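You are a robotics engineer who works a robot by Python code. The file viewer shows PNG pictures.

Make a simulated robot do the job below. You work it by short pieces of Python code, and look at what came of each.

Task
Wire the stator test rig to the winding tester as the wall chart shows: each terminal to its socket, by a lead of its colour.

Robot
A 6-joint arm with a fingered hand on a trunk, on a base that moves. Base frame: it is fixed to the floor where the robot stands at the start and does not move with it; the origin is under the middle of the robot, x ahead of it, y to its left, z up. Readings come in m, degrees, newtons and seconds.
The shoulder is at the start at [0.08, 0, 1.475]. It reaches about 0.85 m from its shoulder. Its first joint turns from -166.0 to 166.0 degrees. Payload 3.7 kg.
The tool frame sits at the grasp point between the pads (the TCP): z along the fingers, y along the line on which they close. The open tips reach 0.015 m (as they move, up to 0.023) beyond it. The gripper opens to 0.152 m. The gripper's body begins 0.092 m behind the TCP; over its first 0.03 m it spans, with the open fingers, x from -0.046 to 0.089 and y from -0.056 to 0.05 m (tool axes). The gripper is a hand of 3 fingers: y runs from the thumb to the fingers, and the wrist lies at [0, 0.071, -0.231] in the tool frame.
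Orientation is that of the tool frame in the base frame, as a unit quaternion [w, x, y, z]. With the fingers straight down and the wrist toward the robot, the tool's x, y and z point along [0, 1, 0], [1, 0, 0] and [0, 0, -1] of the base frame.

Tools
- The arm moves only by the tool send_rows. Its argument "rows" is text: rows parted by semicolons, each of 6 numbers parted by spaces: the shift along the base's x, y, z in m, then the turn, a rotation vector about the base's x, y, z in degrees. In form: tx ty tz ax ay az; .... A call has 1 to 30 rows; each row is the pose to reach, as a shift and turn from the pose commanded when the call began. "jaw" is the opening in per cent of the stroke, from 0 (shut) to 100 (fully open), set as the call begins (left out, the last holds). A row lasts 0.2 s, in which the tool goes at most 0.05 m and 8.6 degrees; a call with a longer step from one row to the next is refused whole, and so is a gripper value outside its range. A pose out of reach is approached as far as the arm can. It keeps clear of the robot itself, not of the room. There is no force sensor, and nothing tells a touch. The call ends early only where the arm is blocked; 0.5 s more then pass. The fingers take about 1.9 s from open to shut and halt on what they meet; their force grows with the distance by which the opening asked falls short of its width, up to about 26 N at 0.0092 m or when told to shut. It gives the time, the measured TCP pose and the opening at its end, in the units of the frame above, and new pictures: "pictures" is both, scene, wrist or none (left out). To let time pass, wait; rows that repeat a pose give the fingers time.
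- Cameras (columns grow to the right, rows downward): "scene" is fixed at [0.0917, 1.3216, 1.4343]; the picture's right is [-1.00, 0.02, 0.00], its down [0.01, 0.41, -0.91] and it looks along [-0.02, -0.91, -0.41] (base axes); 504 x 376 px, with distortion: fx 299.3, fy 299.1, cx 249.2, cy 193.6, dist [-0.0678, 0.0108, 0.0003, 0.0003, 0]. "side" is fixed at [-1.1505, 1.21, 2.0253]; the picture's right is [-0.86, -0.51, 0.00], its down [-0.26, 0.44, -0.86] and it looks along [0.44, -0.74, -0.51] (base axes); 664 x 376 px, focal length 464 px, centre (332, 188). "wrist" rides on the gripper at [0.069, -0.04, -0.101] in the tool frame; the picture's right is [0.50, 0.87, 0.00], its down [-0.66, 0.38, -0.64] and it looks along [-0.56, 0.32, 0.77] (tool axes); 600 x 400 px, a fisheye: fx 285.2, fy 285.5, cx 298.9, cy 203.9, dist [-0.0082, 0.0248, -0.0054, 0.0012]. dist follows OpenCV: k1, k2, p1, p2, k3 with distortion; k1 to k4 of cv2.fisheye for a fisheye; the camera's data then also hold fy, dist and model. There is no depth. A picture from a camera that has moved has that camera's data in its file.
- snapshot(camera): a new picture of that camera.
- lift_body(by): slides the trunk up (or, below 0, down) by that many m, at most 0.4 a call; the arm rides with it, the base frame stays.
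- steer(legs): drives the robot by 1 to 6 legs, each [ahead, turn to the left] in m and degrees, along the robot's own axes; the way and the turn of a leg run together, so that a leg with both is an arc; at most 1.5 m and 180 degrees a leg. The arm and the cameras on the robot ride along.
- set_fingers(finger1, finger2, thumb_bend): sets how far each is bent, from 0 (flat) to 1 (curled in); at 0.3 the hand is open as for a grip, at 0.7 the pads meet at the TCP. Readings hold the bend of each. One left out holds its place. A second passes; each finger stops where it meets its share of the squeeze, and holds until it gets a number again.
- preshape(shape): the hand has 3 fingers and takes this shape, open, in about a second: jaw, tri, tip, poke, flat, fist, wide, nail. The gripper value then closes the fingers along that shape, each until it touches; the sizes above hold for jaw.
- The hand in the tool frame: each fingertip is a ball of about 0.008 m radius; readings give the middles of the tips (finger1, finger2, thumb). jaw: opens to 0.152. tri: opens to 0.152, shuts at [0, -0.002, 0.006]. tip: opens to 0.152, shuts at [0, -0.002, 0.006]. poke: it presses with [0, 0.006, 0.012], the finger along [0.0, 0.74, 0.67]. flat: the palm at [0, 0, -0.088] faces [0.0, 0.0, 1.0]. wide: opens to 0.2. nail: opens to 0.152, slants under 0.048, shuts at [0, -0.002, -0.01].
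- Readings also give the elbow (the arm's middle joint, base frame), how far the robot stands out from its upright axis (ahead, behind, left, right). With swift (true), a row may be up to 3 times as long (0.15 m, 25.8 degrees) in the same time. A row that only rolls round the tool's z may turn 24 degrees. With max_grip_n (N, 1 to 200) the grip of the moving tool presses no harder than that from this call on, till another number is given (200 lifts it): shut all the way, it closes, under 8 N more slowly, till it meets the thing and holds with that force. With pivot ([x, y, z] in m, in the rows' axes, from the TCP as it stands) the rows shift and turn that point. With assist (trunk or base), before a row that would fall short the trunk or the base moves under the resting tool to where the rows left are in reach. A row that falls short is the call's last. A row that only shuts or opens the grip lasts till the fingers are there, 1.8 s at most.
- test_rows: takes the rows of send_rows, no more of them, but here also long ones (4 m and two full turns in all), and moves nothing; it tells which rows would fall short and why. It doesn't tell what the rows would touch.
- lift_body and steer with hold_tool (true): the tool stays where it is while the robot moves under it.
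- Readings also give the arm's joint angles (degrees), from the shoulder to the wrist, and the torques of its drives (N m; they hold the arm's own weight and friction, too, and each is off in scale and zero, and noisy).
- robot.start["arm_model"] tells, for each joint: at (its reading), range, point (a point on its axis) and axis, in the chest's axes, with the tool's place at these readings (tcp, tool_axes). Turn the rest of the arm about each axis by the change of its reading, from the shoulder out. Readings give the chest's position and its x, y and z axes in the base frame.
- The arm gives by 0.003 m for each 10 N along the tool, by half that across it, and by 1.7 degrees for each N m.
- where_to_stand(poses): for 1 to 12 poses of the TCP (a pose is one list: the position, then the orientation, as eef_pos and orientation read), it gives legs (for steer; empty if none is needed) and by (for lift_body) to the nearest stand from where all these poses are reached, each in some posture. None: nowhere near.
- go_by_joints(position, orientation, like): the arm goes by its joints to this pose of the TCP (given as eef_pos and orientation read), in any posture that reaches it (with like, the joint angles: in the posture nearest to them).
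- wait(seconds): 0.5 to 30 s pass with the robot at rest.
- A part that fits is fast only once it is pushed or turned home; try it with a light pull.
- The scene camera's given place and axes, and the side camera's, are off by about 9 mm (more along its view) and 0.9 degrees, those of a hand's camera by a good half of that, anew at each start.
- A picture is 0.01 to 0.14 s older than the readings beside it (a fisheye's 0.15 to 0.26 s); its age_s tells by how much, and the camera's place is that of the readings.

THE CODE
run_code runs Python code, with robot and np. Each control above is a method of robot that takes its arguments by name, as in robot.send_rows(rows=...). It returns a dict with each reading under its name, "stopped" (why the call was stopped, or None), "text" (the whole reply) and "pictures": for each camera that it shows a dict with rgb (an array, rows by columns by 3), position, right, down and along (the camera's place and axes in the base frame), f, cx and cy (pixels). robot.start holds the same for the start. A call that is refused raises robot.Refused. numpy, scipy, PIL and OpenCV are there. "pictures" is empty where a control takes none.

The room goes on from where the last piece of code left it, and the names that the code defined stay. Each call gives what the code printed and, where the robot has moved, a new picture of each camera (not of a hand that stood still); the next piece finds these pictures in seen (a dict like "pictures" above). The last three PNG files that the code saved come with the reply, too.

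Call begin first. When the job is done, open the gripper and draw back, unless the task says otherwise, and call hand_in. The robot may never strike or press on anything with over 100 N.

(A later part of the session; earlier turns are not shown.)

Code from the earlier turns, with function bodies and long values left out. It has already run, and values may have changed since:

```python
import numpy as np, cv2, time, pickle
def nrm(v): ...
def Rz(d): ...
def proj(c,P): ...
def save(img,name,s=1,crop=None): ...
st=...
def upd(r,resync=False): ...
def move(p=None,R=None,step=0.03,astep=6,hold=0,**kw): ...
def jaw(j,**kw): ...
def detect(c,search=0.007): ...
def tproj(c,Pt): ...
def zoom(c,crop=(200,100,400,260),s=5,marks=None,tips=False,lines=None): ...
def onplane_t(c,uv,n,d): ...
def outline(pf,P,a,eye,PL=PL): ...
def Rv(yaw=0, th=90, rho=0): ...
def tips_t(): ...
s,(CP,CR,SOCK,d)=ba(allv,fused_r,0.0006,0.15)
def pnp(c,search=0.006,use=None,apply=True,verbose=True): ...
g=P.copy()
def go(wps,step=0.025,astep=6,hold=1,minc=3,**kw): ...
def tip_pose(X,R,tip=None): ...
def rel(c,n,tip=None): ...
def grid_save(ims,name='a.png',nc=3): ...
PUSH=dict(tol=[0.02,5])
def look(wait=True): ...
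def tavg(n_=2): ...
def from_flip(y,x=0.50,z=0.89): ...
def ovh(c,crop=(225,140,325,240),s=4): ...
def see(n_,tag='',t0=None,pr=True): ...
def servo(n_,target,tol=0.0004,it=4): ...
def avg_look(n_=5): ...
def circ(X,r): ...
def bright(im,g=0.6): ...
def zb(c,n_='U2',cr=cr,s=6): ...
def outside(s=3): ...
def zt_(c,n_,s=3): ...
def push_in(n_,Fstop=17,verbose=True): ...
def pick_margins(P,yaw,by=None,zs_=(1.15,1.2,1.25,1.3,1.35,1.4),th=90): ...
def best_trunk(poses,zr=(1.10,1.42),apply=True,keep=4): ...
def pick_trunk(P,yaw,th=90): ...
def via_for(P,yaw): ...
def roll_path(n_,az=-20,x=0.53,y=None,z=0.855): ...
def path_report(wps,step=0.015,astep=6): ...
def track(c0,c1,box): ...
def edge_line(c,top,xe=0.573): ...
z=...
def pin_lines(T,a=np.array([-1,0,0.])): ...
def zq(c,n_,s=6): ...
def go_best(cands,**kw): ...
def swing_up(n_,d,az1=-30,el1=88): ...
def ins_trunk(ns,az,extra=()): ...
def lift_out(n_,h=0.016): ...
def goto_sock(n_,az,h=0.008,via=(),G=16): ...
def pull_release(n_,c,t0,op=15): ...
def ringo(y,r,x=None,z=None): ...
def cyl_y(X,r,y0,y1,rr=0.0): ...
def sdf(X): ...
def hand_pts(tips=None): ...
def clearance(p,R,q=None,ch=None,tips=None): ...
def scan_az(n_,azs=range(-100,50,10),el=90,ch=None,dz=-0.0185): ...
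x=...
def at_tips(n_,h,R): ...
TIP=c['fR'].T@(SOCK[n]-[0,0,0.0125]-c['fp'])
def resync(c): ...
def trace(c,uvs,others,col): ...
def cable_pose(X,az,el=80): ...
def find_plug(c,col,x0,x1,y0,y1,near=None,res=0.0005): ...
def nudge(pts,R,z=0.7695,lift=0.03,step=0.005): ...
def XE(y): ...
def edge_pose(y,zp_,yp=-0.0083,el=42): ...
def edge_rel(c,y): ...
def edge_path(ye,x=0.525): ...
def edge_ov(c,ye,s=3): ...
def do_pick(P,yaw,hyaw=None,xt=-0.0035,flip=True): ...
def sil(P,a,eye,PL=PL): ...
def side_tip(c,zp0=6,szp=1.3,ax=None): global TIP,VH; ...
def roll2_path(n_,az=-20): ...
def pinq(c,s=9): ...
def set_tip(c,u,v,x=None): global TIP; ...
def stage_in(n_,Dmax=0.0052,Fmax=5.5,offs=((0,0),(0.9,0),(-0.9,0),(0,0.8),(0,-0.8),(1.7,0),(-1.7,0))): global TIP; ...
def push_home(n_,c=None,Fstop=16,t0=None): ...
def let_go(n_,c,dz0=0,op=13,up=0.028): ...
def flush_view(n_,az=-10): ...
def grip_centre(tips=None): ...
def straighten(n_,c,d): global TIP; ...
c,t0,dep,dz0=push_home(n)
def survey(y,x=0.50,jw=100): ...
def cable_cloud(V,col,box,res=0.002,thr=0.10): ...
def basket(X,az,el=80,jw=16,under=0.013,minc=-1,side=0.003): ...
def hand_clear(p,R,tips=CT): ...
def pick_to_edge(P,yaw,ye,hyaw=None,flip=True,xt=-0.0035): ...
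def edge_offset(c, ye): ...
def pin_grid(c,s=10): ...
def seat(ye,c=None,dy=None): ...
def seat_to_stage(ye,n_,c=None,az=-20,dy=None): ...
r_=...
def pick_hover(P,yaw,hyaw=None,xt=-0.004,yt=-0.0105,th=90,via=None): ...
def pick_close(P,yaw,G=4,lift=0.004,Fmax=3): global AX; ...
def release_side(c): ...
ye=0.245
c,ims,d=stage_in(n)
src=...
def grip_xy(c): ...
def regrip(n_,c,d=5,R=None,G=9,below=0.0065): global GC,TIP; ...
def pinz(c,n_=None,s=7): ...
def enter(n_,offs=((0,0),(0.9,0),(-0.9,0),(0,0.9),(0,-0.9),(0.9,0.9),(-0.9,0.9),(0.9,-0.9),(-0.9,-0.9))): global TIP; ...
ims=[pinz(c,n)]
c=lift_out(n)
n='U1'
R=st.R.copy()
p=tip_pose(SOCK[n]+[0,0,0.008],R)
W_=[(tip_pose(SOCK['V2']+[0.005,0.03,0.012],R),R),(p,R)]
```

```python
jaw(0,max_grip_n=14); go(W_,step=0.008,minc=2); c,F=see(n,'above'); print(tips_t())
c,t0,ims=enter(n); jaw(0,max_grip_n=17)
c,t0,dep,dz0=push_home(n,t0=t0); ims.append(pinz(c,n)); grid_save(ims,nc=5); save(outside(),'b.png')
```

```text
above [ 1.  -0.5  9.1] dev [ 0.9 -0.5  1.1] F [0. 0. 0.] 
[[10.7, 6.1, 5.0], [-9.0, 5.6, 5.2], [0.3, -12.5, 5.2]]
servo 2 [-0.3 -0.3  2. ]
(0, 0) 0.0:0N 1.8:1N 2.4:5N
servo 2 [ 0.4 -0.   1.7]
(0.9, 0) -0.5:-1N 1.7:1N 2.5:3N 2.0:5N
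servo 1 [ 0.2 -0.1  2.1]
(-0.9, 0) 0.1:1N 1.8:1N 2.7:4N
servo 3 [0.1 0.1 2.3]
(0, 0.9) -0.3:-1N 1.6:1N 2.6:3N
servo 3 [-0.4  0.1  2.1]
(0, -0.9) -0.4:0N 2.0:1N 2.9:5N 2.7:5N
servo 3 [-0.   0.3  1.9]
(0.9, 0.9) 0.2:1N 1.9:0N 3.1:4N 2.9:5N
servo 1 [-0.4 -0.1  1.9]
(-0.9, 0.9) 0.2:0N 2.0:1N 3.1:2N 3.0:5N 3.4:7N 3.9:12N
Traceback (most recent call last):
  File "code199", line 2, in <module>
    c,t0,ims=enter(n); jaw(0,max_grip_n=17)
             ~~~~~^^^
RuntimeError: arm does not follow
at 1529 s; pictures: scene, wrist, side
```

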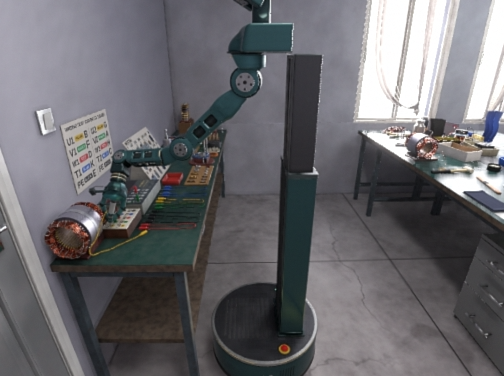

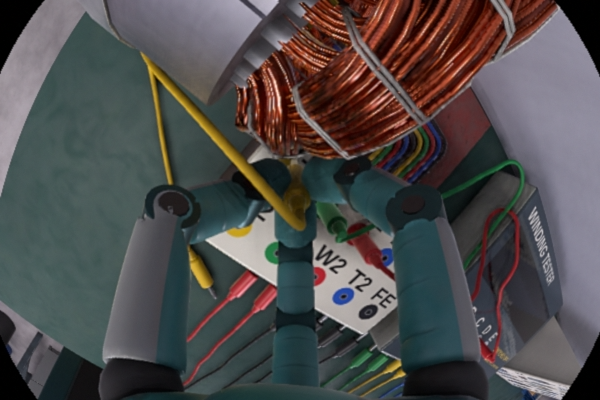

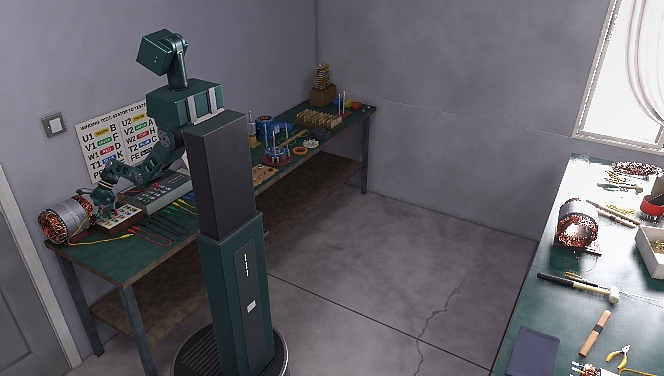

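```python
c0=avg_look(3); pnp(c0)
move(st.p+[0,0,0.014],step=0.004,hold=1,**PUSH); c=avg_look(3); pnp(c); print(rel(c,n),tips_t())
Pc=TIP+nrm(GC-TIP)*0.0331
def hov(c): return bright(zoom(c,(255,135,335,245),6,lines=outline(lambda X:tproj(c,X),Pc,nrm(TIP-GC),CP),marks=proj(c,SOCK[n])),0.6)
grid_save([hov(c0),hov(c),bright(zoom(c,(255,135,335,245),6),0.55)])
```

```text
pnp n=2 med 0.03 px max 0.0; true-cmd [ 0.8 -0.6  6.7] [ 0.18 -0.62 -0.04]
pnp n=2 med 0.04 px max 0.0; true-cmd [ 0.4 -0.4  1.1] [ 0.02 -0.21 -0.11]
[0.1 0.  4.6] [[10.8, 6.2, 5.5], [-9.2, 5.0, 5.5], [0.5, -11.6, 6.1]]
at 1532 s; pictures: scene, wrist, side, a.png
```

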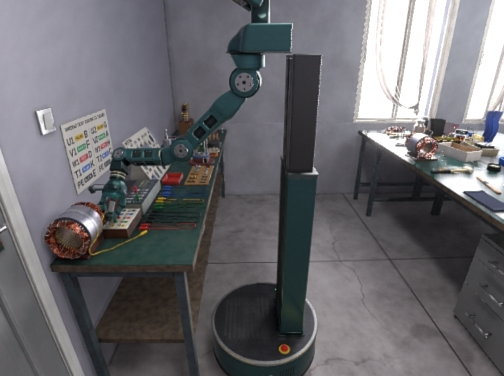

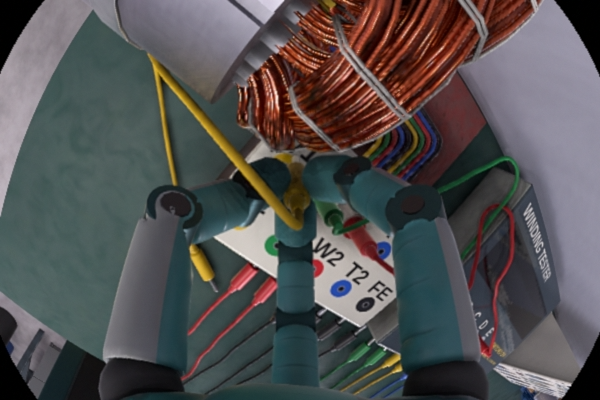

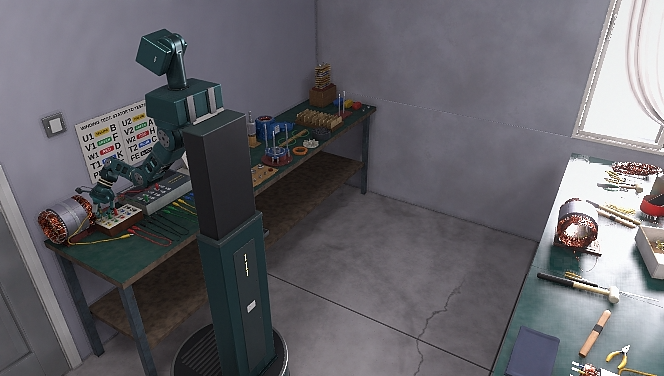

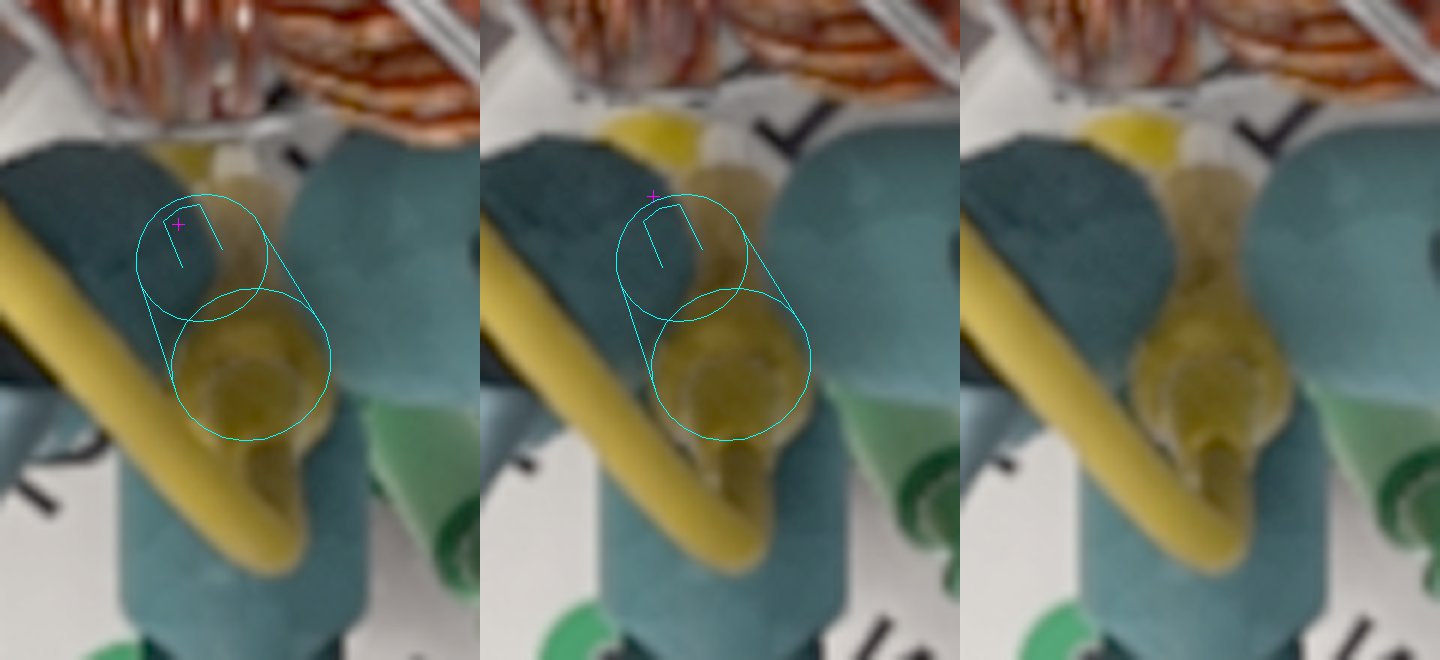

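```python
dn=c['fR'].T@np.array([0,0,-1.]); TIP=onplane_t(c,[[295.7,157.6]],dn,0.0403)[0]; print(TIP*1000, 'tilt',np.degrees(np.arccos(nrm(TIP-GC)@dn)))
jaw(0,max_grip_n=9)
c=servo(n,[0,0,0.0015],tol=0.0004); ims=[pinz(c,n)]; t0=tavg(2)[0]
for k in range(4):
    move(st.p+[0,0,-0.0015],hold=1,**PUSH); c,F=see(n,'dn',t0)
    if F[2]>2.5: break
ims.append(pinz(c,n)); grid_save(ims)
```

```text
[-1.9602  2.0381 41.9934] tilt 14.42906263814317
servo 2 [-0.3  0.1  1.8]
dn [-0.3  0.1  0.9] dev [-0.3 -0.2  1.5] F [ 0.3  0.3 -0.3] 
dn [-0.1  0.1 -1.1] dev [ 0.  -0.3  1. ] F [ 0.5  0.4 -0.4] 
dn [-0.1  0.  -2.5] dev [ 0.  -0.3  1.1] F [0.3 0.3 0.4] 
dn [ 0.1 -0.1 -3.3] dev [ 0.2 -0.4  1.8] F [0.7 0.3 2.8]
at 1543 s; pictures: scene, wrist, side, a.png
```

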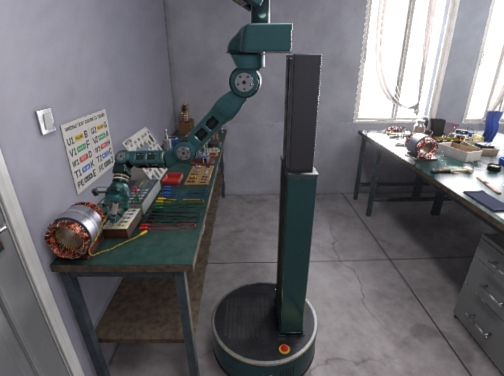

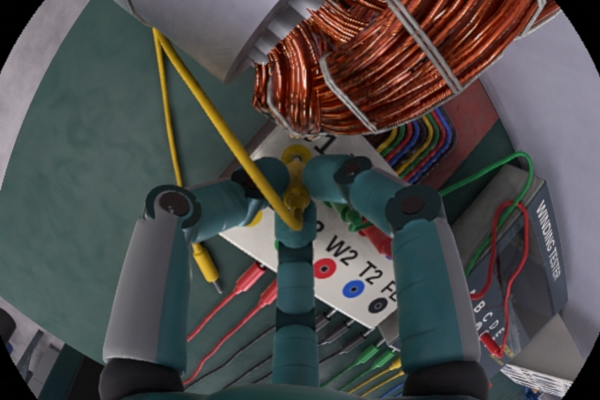

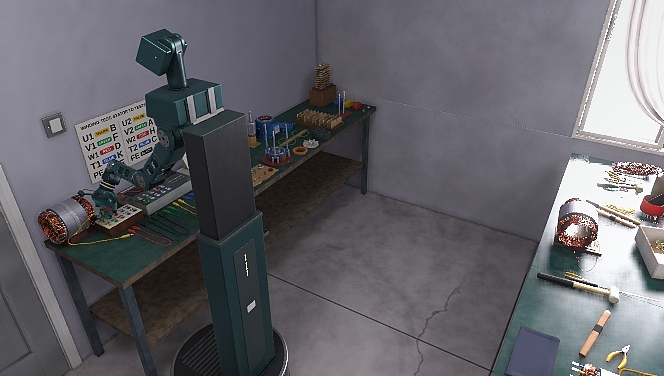

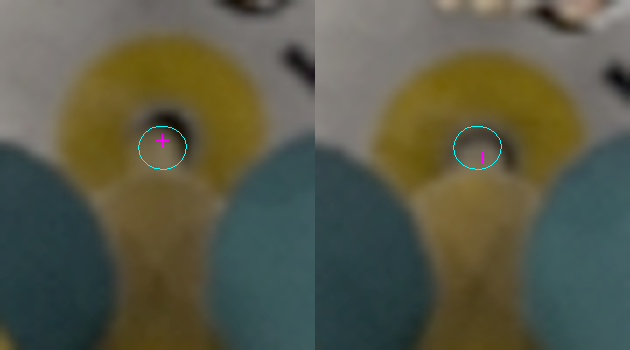

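```python
import time
import glob
names=['move','go','go_best','jaw','trunk','look','pnp','resync','grip_xy','push_home','let_go','flush_view','enter','lift_out','goto_sock','regrip','swing_up','release_side','stage_in','set_tip','seat_to_stage','pick_to_edge','force','tavg','rel','servo','see']
src={}
import re
files=sorted(glob.glob('/workdir/runs/start0/h*.py'),key=lambda s:int(re.findall(r'h(\d+)\.py',s)[0]))
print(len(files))
def getsrc(name):
    out=None
    for f in files:
        t=open(f).read()
        for m in re.finditer(r'^def '+name+r'\(.*?(?=^\S|\Z)',t,flags=re.S|re.M):
            pass
        ms=list(re.finditer(r'^def '+name+r'\(.*\n(?:(?:[ \t].*|)\n)*',t+'\n',flags=re.M))
        if ms: out=(f.split('/')[-1],ms[-1].group(0))
    return out
for nme in names:
    s=getsrc(nme)
    print('#',s[0] if s else None); print(s[1].rstrip() if s else nme)
```

```text
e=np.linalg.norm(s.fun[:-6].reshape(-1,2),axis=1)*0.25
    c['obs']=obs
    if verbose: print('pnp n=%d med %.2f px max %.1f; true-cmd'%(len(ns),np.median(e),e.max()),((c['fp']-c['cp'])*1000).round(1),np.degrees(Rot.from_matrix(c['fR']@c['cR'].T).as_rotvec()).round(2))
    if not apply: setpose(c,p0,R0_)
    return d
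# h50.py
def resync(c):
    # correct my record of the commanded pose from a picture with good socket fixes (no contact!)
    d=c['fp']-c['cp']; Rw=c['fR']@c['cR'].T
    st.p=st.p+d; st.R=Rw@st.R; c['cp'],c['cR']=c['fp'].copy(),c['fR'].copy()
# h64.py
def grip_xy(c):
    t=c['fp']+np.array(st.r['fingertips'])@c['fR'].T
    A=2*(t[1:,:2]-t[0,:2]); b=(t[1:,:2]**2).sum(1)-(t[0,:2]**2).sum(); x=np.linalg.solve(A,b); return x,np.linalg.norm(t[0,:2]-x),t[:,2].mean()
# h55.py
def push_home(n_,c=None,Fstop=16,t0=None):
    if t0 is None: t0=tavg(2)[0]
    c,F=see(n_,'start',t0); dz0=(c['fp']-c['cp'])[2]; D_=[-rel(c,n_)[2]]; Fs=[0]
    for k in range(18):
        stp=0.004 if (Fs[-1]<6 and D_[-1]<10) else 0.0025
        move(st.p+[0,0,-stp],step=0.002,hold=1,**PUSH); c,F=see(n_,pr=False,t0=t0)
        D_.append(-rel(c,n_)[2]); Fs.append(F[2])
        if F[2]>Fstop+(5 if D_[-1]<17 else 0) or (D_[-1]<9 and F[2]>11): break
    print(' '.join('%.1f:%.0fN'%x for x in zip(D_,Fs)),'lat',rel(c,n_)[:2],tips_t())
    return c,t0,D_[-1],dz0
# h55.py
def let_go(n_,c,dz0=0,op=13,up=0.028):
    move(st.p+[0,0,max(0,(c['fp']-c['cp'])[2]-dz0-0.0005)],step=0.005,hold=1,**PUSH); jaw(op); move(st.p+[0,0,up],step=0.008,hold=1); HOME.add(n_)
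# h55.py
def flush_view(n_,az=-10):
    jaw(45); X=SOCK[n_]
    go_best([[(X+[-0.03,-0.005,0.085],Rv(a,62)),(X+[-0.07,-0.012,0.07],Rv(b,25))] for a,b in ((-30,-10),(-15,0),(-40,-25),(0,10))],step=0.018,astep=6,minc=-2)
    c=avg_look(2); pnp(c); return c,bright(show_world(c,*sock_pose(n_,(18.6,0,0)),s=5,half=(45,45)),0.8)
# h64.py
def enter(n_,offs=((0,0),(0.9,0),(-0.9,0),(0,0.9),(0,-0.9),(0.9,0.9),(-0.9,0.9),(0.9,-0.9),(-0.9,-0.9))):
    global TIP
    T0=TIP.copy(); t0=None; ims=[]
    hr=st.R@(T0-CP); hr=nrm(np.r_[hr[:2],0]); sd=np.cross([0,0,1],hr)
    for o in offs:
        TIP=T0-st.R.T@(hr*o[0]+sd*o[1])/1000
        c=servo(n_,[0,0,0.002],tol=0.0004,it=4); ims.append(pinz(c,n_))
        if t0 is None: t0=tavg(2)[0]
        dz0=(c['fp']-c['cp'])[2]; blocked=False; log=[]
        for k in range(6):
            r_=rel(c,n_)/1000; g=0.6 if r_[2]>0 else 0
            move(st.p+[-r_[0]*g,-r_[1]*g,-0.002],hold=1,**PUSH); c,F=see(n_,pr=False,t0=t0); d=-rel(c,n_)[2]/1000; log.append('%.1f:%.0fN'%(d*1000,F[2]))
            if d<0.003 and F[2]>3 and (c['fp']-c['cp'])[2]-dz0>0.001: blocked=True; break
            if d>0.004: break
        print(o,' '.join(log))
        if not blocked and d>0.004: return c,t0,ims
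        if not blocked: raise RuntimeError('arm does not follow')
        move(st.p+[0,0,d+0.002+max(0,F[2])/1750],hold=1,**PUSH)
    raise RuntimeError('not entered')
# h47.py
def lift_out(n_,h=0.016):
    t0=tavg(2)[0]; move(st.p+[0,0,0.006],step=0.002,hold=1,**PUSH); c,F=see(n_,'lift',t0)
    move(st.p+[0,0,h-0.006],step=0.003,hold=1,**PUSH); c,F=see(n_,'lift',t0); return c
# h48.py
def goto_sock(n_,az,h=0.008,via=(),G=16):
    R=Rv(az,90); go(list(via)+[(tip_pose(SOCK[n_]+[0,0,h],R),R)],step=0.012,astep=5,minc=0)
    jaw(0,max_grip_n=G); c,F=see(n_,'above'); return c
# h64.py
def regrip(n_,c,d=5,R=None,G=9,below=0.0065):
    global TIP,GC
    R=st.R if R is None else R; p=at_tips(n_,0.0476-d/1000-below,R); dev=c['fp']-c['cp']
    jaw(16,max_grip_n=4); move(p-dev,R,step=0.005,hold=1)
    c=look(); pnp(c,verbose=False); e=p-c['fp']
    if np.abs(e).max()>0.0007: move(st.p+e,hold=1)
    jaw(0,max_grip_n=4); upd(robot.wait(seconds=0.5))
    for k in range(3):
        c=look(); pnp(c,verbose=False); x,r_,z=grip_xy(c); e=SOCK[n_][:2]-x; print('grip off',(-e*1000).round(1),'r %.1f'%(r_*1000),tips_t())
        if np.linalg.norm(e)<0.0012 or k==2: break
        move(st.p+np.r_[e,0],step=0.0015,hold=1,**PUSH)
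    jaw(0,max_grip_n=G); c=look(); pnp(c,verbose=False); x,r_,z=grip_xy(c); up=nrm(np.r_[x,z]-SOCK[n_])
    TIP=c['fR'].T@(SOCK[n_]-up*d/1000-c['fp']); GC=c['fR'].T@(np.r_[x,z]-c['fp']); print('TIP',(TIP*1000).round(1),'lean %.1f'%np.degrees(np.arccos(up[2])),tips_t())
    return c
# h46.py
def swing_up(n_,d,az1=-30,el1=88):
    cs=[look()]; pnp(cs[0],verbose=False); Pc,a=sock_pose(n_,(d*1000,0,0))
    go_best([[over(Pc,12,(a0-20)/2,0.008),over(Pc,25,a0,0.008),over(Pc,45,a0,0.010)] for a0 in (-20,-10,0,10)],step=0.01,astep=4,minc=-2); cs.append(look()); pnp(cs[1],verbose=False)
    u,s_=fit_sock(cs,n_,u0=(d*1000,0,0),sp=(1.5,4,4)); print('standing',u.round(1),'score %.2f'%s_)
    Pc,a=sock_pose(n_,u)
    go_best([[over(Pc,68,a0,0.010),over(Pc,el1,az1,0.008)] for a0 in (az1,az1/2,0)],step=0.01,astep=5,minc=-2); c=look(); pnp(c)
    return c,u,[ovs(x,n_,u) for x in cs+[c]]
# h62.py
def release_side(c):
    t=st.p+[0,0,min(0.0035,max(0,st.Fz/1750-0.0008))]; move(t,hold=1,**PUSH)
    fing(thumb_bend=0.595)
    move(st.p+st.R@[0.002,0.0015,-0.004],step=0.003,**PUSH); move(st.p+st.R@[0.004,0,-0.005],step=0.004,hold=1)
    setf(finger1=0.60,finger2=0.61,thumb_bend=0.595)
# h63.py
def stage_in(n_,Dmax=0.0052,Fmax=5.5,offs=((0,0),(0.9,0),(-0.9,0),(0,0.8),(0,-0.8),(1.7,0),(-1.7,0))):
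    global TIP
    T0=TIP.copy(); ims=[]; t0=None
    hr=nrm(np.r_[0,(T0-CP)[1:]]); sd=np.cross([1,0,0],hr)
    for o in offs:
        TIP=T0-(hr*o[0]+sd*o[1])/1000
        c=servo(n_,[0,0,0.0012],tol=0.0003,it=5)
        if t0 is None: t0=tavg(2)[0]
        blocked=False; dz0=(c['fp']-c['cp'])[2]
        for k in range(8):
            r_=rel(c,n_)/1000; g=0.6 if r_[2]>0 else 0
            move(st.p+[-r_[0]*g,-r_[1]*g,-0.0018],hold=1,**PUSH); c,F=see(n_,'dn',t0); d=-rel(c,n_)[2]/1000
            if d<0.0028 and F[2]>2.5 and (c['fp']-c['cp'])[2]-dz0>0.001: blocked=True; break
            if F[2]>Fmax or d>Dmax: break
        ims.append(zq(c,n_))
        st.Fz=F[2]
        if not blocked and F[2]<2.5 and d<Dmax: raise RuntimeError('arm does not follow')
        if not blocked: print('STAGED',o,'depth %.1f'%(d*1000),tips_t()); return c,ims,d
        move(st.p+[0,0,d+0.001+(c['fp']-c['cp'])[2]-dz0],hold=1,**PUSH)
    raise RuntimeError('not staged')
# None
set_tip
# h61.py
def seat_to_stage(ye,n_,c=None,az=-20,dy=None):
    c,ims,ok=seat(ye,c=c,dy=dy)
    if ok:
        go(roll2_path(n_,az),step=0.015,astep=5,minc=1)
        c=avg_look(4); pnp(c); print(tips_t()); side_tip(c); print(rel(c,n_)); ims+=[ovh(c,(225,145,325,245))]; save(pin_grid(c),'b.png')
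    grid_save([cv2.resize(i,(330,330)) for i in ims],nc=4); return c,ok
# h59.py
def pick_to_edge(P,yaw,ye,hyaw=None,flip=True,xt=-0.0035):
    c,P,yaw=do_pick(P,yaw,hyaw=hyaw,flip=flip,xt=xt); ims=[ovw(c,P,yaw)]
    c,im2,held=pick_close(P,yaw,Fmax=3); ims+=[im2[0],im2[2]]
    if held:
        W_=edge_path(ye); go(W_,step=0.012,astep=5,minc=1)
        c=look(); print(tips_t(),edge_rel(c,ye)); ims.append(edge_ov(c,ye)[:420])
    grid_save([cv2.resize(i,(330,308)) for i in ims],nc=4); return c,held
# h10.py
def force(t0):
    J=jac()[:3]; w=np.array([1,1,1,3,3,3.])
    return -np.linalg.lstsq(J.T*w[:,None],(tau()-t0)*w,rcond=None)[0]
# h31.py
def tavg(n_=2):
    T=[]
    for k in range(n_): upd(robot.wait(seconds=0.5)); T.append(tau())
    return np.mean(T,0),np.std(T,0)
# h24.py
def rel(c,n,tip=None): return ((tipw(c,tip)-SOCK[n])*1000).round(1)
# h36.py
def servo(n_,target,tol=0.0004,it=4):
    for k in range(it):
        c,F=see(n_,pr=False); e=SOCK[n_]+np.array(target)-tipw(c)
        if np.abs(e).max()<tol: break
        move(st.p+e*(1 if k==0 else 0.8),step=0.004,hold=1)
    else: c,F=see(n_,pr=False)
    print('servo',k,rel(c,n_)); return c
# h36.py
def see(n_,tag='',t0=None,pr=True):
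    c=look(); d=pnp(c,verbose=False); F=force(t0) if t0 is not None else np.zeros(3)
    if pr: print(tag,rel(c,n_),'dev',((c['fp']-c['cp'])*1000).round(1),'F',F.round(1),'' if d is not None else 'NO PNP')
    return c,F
at 1543 s; pictures: none, as the robot has not moved
```

```python
for nme in ['move','go','go_best','jaw','trunk','look','tipw','tips_t','at_tips','tip_pose','Rv','clearance','hand_clear','scan_az','pinz','outside','straighten']:
    s=getsrc(nme)
    print('#',s[0] if s else None); print(s[1].rstrip() if s else nme)
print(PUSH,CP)
```

```text
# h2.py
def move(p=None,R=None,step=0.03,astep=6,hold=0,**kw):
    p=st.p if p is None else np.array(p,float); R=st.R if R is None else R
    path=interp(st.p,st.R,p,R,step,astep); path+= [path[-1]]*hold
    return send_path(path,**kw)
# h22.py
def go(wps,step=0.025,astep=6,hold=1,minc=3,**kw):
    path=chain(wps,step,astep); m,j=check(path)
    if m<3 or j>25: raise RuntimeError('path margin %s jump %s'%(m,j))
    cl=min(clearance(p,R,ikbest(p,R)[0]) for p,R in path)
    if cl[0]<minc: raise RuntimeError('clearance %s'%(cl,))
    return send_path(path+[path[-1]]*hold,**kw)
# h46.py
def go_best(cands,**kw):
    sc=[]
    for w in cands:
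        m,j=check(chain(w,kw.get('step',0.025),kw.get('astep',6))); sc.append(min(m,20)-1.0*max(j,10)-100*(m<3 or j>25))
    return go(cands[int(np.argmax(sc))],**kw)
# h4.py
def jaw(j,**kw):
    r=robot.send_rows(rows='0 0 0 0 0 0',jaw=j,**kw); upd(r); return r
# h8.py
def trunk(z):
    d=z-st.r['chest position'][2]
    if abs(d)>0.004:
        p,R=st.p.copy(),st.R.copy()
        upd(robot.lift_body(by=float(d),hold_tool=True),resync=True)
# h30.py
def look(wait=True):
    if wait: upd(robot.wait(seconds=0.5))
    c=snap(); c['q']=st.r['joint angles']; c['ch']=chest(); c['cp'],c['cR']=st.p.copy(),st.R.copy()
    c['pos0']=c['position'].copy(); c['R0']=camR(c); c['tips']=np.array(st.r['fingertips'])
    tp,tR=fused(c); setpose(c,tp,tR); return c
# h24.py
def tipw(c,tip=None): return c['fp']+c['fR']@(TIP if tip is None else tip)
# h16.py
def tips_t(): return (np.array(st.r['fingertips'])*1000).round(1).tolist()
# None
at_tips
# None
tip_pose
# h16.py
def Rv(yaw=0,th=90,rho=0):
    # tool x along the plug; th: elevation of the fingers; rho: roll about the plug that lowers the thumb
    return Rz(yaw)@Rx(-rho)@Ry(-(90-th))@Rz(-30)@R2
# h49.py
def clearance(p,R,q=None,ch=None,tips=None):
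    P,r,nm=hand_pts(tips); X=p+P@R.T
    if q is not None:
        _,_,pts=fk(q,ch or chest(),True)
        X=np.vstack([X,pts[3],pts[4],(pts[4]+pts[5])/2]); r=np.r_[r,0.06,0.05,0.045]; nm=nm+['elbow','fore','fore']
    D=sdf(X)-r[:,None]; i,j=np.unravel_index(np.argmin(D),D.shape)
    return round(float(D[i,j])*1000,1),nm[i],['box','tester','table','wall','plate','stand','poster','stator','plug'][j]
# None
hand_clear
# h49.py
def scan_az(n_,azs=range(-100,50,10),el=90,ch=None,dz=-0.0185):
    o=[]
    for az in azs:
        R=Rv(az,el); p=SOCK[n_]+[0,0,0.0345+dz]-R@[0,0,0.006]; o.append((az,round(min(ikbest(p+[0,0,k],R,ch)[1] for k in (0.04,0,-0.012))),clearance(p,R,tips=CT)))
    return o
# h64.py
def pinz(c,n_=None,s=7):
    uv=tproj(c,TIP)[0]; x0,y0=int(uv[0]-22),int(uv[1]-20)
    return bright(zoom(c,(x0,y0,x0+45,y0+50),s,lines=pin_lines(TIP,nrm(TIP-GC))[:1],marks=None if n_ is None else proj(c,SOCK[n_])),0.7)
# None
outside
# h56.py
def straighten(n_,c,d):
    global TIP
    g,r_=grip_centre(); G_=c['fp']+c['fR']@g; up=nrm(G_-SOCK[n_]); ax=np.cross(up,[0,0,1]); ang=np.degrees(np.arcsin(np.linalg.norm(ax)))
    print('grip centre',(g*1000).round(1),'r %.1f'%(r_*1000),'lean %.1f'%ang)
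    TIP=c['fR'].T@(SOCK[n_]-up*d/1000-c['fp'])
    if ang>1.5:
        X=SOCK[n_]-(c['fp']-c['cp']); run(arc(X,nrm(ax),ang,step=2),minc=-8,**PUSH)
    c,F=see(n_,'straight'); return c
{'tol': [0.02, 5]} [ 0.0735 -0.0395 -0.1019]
at 1543 s; pictures: none, as the robot has not moved
```

```python
for nme in ['do_pick','pick_hover','pick_close','pick_trunk','pick_margins','edge_path','seat','roll2_path','side_tip','ins_trunk','find_plug','rebase']:
    s=getsrc(nme)
    print('#',s[0] if s else None); print(s[1].rstrip() if s else nme)
```

```text
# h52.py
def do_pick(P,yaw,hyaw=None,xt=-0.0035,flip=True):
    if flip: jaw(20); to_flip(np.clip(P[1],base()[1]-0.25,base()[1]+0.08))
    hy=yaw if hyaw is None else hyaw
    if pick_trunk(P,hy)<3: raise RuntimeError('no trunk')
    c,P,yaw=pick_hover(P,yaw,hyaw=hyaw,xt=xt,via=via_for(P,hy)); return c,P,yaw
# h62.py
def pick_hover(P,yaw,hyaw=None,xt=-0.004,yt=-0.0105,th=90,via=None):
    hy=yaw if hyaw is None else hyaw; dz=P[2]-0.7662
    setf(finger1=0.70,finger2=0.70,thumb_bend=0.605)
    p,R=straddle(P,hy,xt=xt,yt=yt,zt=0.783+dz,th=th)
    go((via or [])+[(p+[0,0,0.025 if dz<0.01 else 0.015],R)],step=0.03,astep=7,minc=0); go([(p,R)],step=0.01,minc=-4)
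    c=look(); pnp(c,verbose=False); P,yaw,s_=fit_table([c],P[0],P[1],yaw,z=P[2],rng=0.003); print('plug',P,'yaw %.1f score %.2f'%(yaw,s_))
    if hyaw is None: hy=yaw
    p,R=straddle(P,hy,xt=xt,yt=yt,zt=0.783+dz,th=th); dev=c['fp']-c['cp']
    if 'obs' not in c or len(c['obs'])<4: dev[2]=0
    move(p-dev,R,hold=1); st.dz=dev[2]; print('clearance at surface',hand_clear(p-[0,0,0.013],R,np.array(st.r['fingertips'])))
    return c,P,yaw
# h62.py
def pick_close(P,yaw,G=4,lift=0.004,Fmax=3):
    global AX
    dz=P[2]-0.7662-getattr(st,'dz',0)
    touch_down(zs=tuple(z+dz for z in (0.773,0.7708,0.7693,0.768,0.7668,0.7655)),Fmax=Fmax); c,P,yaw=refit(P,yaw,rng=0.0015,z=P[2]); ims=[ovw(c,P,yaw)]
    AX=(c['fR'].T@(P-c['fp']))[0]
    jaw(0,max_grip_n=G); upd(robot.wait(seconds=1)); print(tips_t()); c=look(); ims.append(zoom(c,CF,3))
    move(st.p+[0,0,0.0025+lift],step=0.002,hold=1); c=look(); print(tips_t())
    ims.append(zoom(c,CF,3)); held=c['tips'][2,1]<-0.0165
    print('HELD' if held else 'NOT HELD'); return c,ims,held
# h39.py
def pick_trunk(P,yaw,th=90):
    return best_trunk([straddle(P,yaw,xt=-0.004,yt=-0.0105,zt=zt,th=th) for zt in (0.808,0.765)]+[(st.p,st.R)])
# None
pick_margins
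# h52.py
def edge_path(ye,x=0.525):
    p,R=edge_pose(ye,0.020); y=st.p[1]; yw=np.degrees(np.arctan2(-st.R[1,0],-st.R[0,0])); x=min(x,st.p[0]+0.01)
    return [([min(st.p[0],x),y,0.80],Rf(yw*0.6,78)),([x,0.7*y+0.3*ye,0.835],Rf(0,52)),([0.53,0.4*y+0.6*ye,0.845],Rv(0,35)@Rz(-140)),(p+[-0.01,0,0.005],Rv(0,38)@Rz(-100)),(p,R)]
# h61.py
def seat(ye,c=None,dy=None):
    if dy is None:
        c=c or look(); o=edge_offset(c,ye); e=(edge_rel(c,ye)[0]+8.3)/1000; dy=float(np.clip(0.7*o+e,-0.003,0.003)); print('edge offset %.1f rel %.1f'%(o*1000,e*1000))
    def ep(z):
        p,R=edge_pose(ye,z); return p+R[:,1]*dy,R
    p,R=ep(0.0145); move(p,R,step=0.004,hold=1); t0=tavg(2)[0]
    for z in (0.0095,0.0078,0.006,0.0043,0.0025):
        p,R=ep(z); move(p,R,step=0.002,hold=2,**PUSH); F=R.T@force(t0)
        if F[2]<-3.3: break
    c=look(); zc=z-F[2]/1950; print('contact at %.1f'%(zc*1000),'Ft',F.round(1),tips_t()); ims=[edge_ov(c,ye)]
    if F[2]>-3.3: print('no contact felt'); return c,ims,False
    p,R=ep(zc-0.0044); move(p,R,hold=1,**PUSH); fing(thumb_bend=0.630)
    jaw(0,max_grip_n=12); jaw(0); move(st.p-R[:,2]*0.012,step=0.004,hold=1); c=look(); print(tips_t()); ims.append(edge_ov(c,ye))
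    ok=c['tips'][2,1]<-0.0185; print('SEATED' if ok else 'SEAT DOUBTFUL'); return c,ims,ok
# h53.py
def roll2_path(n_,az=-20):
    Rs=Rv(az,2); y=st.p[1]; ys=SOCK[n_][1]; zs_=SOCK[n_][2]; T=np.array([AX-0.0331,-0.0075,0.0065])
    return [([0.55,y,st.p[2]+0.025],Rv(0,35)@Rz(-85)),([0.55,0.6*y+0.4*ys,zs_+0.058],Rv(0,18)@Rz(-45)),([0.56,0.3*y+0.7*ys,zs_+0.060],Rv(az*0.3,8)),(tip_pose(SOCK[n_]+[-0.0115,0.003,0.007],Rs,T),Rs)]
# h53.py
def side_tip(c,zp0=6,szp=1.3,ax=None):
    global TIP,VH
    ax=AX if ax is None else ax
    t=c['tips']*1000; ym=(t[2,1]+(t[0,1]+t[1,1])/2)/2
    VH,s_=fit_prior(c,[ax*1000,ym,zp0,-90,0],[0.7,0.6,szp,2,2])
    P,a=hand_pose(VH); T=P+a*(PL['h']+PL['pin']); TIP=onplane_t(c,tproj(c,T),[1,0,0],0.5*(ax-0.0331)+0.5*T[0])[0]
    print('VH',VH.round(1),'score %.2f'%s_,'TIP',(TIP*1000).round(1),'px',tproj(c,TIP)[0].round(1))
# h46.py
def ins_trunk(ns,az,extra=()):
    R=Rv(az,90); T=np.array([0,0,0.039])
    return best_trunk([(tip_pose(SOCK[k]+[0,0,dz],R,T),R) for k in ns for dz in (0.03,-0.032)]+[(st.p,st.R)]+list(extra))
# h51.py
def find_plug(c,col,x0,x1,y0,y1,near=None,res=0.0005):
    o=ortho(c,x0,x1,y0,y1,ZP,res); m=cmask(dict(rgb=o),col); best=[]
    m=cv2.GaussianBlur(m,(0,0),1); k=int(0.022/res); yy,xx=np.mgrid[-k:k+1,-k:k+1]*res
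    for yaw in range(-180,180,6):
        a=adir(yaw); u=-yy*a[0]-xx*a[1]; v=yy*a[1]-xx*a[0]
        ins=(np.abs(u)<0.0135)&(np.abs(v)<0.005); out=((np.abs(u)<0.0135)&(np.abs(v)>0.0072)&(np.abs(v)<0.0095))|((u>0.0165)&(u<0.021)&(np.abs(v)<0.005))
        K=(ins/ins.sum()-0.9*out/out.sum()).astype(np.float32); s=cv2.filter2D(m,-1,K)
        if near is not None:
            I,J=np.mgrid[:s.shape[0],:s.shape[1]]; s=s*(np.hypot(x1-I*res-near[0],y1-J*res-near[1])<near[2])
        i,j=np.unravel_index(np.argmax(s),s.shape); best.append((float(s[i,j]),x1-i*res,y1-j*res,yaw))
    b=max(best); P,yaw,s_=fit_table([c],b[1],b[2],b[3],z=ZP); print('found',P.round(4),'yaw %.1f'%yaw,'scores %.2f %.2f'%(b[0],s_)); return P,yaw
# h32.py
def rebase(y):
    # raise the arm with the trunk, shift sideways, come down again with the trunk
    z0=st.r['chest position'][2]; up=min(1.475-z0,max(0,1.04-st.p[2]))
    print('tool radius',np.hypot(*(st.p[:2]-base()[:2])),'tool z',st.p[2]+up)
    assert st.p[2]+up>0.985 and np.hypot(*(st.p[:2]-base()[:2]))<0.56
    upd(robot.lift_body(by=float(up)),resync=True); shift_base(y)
at 1543 s; pictures: none, as the robot has not moved
```

```python
for nme in ['survey','trace','basket','low_pose','nudge','ortho','guess','fit_table','to_flip','from_flip','Rf','best_trunk','path_report','grid_save','save','zoom','zp','bright','show_world','pin_grid']:
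    s=getsrc(nme)
    print('#',s[0] if s else None); print(s[1].rstrip() if s else nme)
```

```text
# h57.py
# h50.py
# h58.py
# h17.py
# None
nudge
# h6.py
# h15.py
# h9.py
# h28.py
# h34.py
# h28.py
# h39.py
# h40.py
# h24.py
# h1.py
# h7.py
# None
zp
# None
bright
# h9.py
# h60.py
(c, u, v, x=None)
at 1543 s; pictures: none, as the robot has not moved
```

```python
n='U1'
c,F=see(n,'now',t0); x,r_,z=grip_xy(c); print('grip-sock',((x-SOCK[n][:2])*1000).round(1),'r',r_*1000,'z',(z-SOCK[n][2])*1000,len(c.get('obs',[])), 'GC',GC*1000,tips_t())
g=c['fp']+c['fR']@GC; print(((g-SOCK[n])*1000).round(1))
save(np.hstack([zoom(c,(200,100,380,260),4)]),'a.png'); save(c['rgb'],'b.png')
print(clearance(c['fp'],c['fR']))
```

```text
Traceback (most recent call last):
  File "code206", line 2, in <module>
    c,F=see(n,'now',t0); x,r_,z=grip_xy(c); print('grip-sock',((x-SOCK[n][:2])*1000).round(1),'r',r_*1000,'z',(z-SOCK[n][2])*1000,len(c.get('obs',[])), 'GC',GC*1000,tips_t())
        ~~~^^^^^^^^^^^^
  File "code13", line 9, in detect
    uv=proj(c,SOCK[n])[0]
              ~~~~^^^
KeyError: 'move'
at 1544 s; pictures: scene, wrist, side
```

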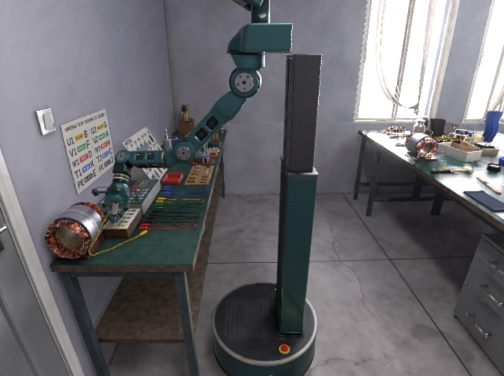

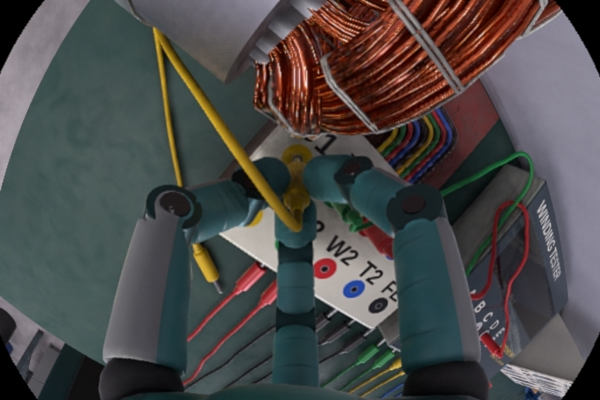

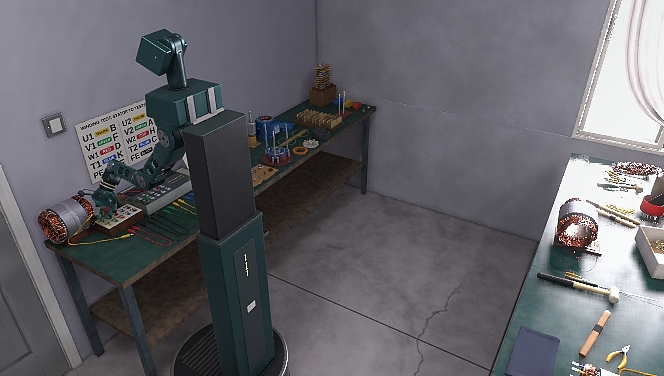

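```python
print(getsrc('detect')[1]); print(getsrc('pnp')[1])
for f in files:
    tt=open(f).read()
    for m_ in re.finditer(r'^.*\b(names|files|src)\s*=.*$',tt,flags=re.M): print(f[-7:],m_.group(0)[:200])
print(list(SOCK))
```

```text
Traceback (most recent call last):
  File "code207", line 1, in <module>
    print(getsrc('detect')[1]); print(getsrc('pnp')[1])
          ~~~~~~~~~~~~~~~~^^^
TypeError: 'NoneType' object is not subscriptable
at 1544 s; pictures: none, as the robot has not moved
```

```python
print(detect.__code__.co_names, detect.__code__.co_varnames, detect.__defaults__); print(getsrc('pnp')[1])
for f in files:
    tt=open(f).read()
    for m_ in re.finditer(r'^.*\b(names|files|src)\b.*$',tt,flags=re.M): print(f[-7:],m_.group(0)[:200])
print(list(SOCK))
import types
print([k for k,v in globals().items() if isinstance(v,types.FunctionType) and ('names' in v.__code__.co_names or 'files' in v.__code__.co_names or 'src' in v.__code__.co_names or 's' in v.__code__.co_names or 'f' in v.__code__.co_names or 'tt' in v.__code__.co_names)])
```

```text
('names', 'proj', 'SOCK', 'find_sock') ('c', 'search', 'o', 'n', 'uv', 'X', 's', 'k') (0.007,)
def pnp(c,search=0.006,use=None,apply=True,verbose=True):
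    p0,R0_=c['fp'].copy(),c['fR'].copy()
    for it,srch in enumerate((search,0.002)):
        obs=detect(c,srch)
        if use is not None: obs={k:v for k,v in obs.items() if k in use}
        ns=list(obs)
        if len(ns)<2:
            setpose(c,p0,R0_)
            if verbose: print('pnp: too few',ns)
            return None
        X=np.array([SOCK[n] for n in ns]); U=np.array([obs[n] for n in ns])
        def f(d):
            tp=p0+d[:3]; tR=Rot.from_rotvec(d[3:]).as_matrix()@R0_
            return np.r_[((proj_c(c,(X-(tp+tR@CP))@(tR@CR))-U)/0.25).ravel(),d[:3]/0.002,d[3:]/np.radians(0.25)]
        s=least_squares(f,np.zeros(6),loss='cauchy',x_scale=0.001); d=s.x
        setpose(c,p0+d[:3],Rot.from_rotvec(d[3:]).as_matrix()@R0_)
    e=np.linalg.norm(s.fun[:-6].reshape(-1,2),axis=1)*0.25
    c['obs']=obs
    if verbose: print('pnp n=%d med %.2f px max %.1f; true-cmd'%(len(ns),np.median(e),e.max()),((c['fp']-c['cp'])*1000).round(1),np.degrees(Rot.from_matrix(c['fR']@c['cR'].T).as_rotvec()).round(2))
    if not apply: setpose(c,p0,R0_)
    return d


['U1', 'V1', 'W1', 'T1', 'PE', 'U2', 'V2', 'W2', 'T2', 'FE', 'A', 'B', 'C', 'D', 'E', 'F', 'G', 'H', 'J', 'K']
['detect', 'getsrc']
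at 1544 s; pictures: none, as the robot has not moved
```

```python
names=list(SOCK)
n='U1'
c,F=see(n,'now',t0); x,r_,z=grip_xy(c); print('grip-sock',((x-SOCK[n][:2])*1000).round(1),'r',r_*1000,'z',(z-SOCK[n][2])*1000,list(c.get('obs',[])), 'GC',GC*1000,tips_t())
g=c['fp']+c['fR']@GC; print(((g-SOCK[n])*1000).round(1))
save(np.hstack([zoom(c,(220,120,380,260),5)]),'a.png')
print(clearance(c['fp'],c['fR'],tips=np.array(st.r['fingertips'])))
print(st.p,c['fp'])
```

```text
now [-0.1  0.  -3.4] dev [ 0.  -0.4  1.7] F [0.6 0.3 2. ] 
grip-sock [-9.   0.3] r 11.539333104564657 z 32.24014442791978 ['T2', 'FE'] GC [ 1.5245 -0.7339  5.3415] [[11.8, 6.3, 4.8], [-8.6, 5.2, 4.7], [-0.1, -12.0, 6.3]]
[-9.3  0.4 32.3]
(8.4, 'dist0', 'stator')
[0.631  0.2575 0.8454] [0.631  0.2572 0.8471]
at 1544 s; pictures: scene, wrist, side, a.png
```

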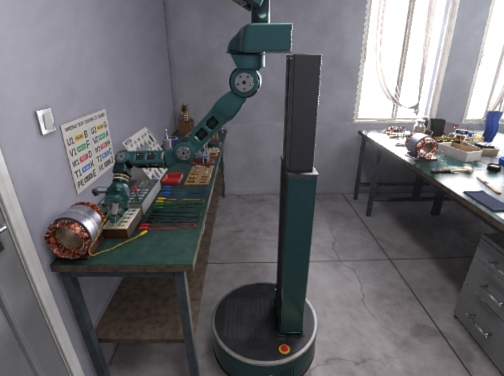

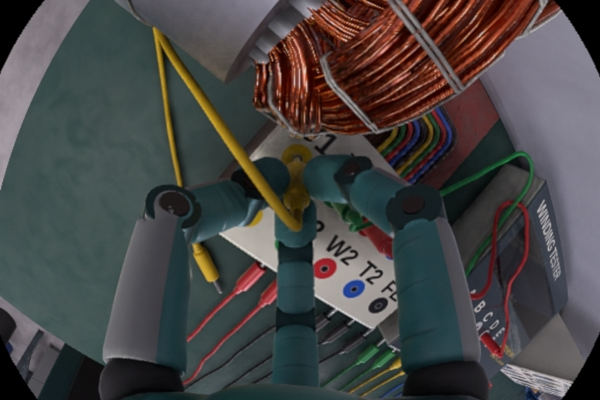

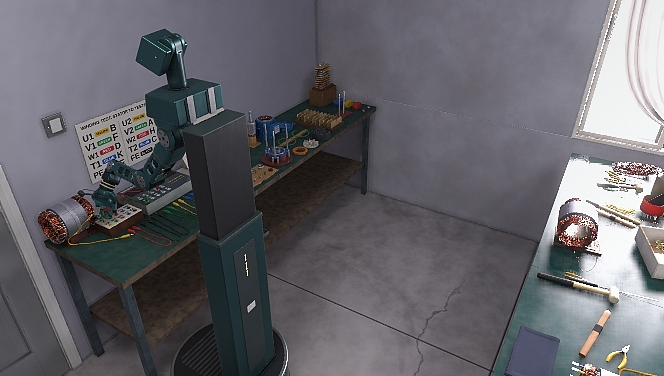

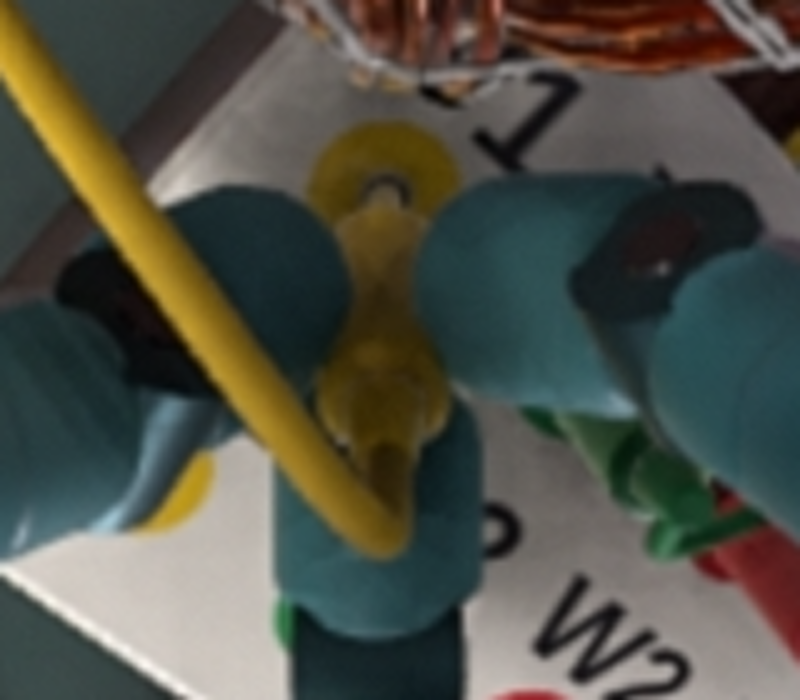

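```python
T_=np.array(st.r['fingertips'])
for d_ in ([0.009,0,0],[0.009,0,-0.008],[0.009,0,-0.015]): print(clearance(c['fp']+d_,c['fR'],tips=T_))
ims=[zoom(c,(240,130,360,250),3)]
for k in range(4):
    g=c['fp']+c['fR']@GC; e=(SOCK[n]-g)[:2]; L=np.linalg.norm(e)
    if L<0.0006: break
    stp=e*min(1,0.0027/L)
    move(st.p+np.r_[stp,0],step=0.0014,hold=1,**PUSH); c,F=see(n,pr=False,t0=t0)
    g=c['fp']+c['fR']@GC; print(((g-SOCK[n])*1000).round(1),'dev',((c['fp']-c['cp'])*1000).round(1),'F',F.round(1),tips_t(),list(c.get('obs',[])))
    ims.append(zoom(c,(240,130,360,250),3))
    if np.linalg.norm(F)>9: break
grid_save(ims,nc=3)
```

```text
(7.0, 'dist0', 'stator')
(7.0, 'dist0', 'stator')
(6.3, 'cam', 'stator')
[-7.   0.4 32.3] dev [-0.4 -0.3  1.7] F [-1.1  0.3  1.6] [[11.7, 6.4, 4.7], [-8.4, 5.2, 5.4], [0.4, -11.8, 5.1]] ['T2', 'FE']
[-5.1  0.4 32.3] dev [-1.2 -0.1  1.7] F [-1.1  1.2  1.7] [[11.7, 6.4, 4.7], [-9.4, 4.6, 4.7], [0.4, -12.0, 5.6]] ['T2', 'FE']
[-2.1 -0.2 32.2] dev [-0.9 -0.5  1.6] F [-2.3  0.4  0.1] [[10.9, 7.2, 5.5], [-9.4, 4.6, 4.7], [-0.2, -12.0, 6.4]] ['T2', 'FE']
[ 0.1 -0.  32.1] dev [-0.8 -0.5  1.5] F [-2.8  0.9  0.7] [[10.9, 7.2, 5.5], [-9.4, 4.6, 4.7], [-0.1, -11.6, 5.5]] ['T2', 'FE']
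at 1550 s; pictures: scene, wrist, side, a.png
```

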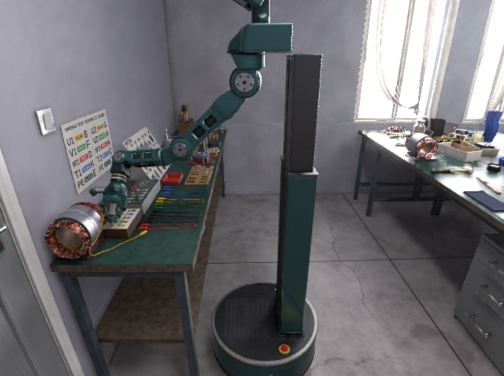

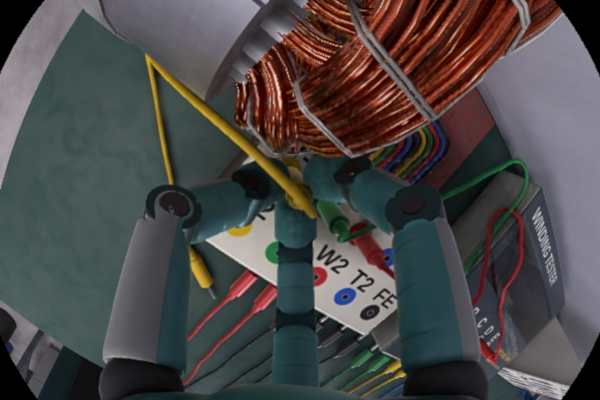

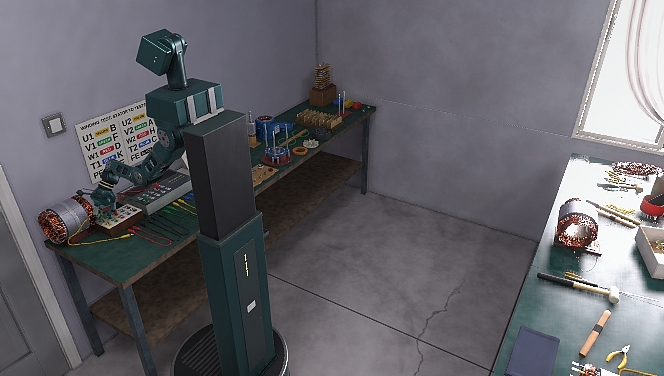

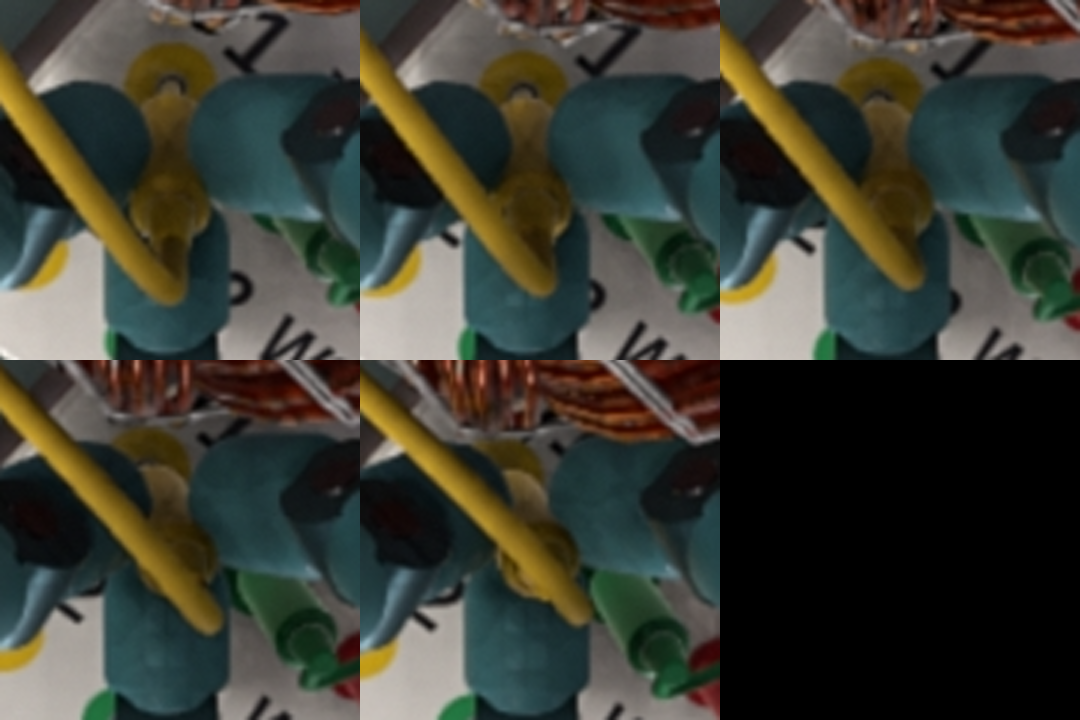

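```python
g=c['fp']+c['fR']@GC; L=np.linalg.norm(TIP-GC); print(L)
TIP=c['fR'].T@(g-[0,0,L]-c['fp']); print(TIP*1000,rel(c,n))
ims=[]
for k in range(3):
    move(st.p+[0,0,-0.002],step=0.002,hold=1,**PUSH); c,F=see(n,'dn',t0); ims.append(zoom(c,(240,130,360,250),3))
    if F[2]>7: break
print(tips_t()); grid_save(ims)
```

```text
0.0369214579324586
[-10.5828  -0.7225  40.2213] [ 0.1 -0.  -4.8]
dn [ 0.4 -0.1 -6. ] dev [-0.5 -0.5  2.3] F [-3.4  0.7  2.5] 
dn [-0.1 -0.2 -8.7] dev [-0.9 -0.7  1.6] F [-2.6  0.6  1.7] 
dn [  0.1   0.1 -10.2] dev [-0.7 -0.3  2.1] F [-2.5  0.6  1.2] 
[[11.0, 7.2, 6.4], [-9.4, 4.6, 4.7], [-1.1, -12.0, 5.9]]
at 1555 s; pictures: scene, wrist, side, a.png
```

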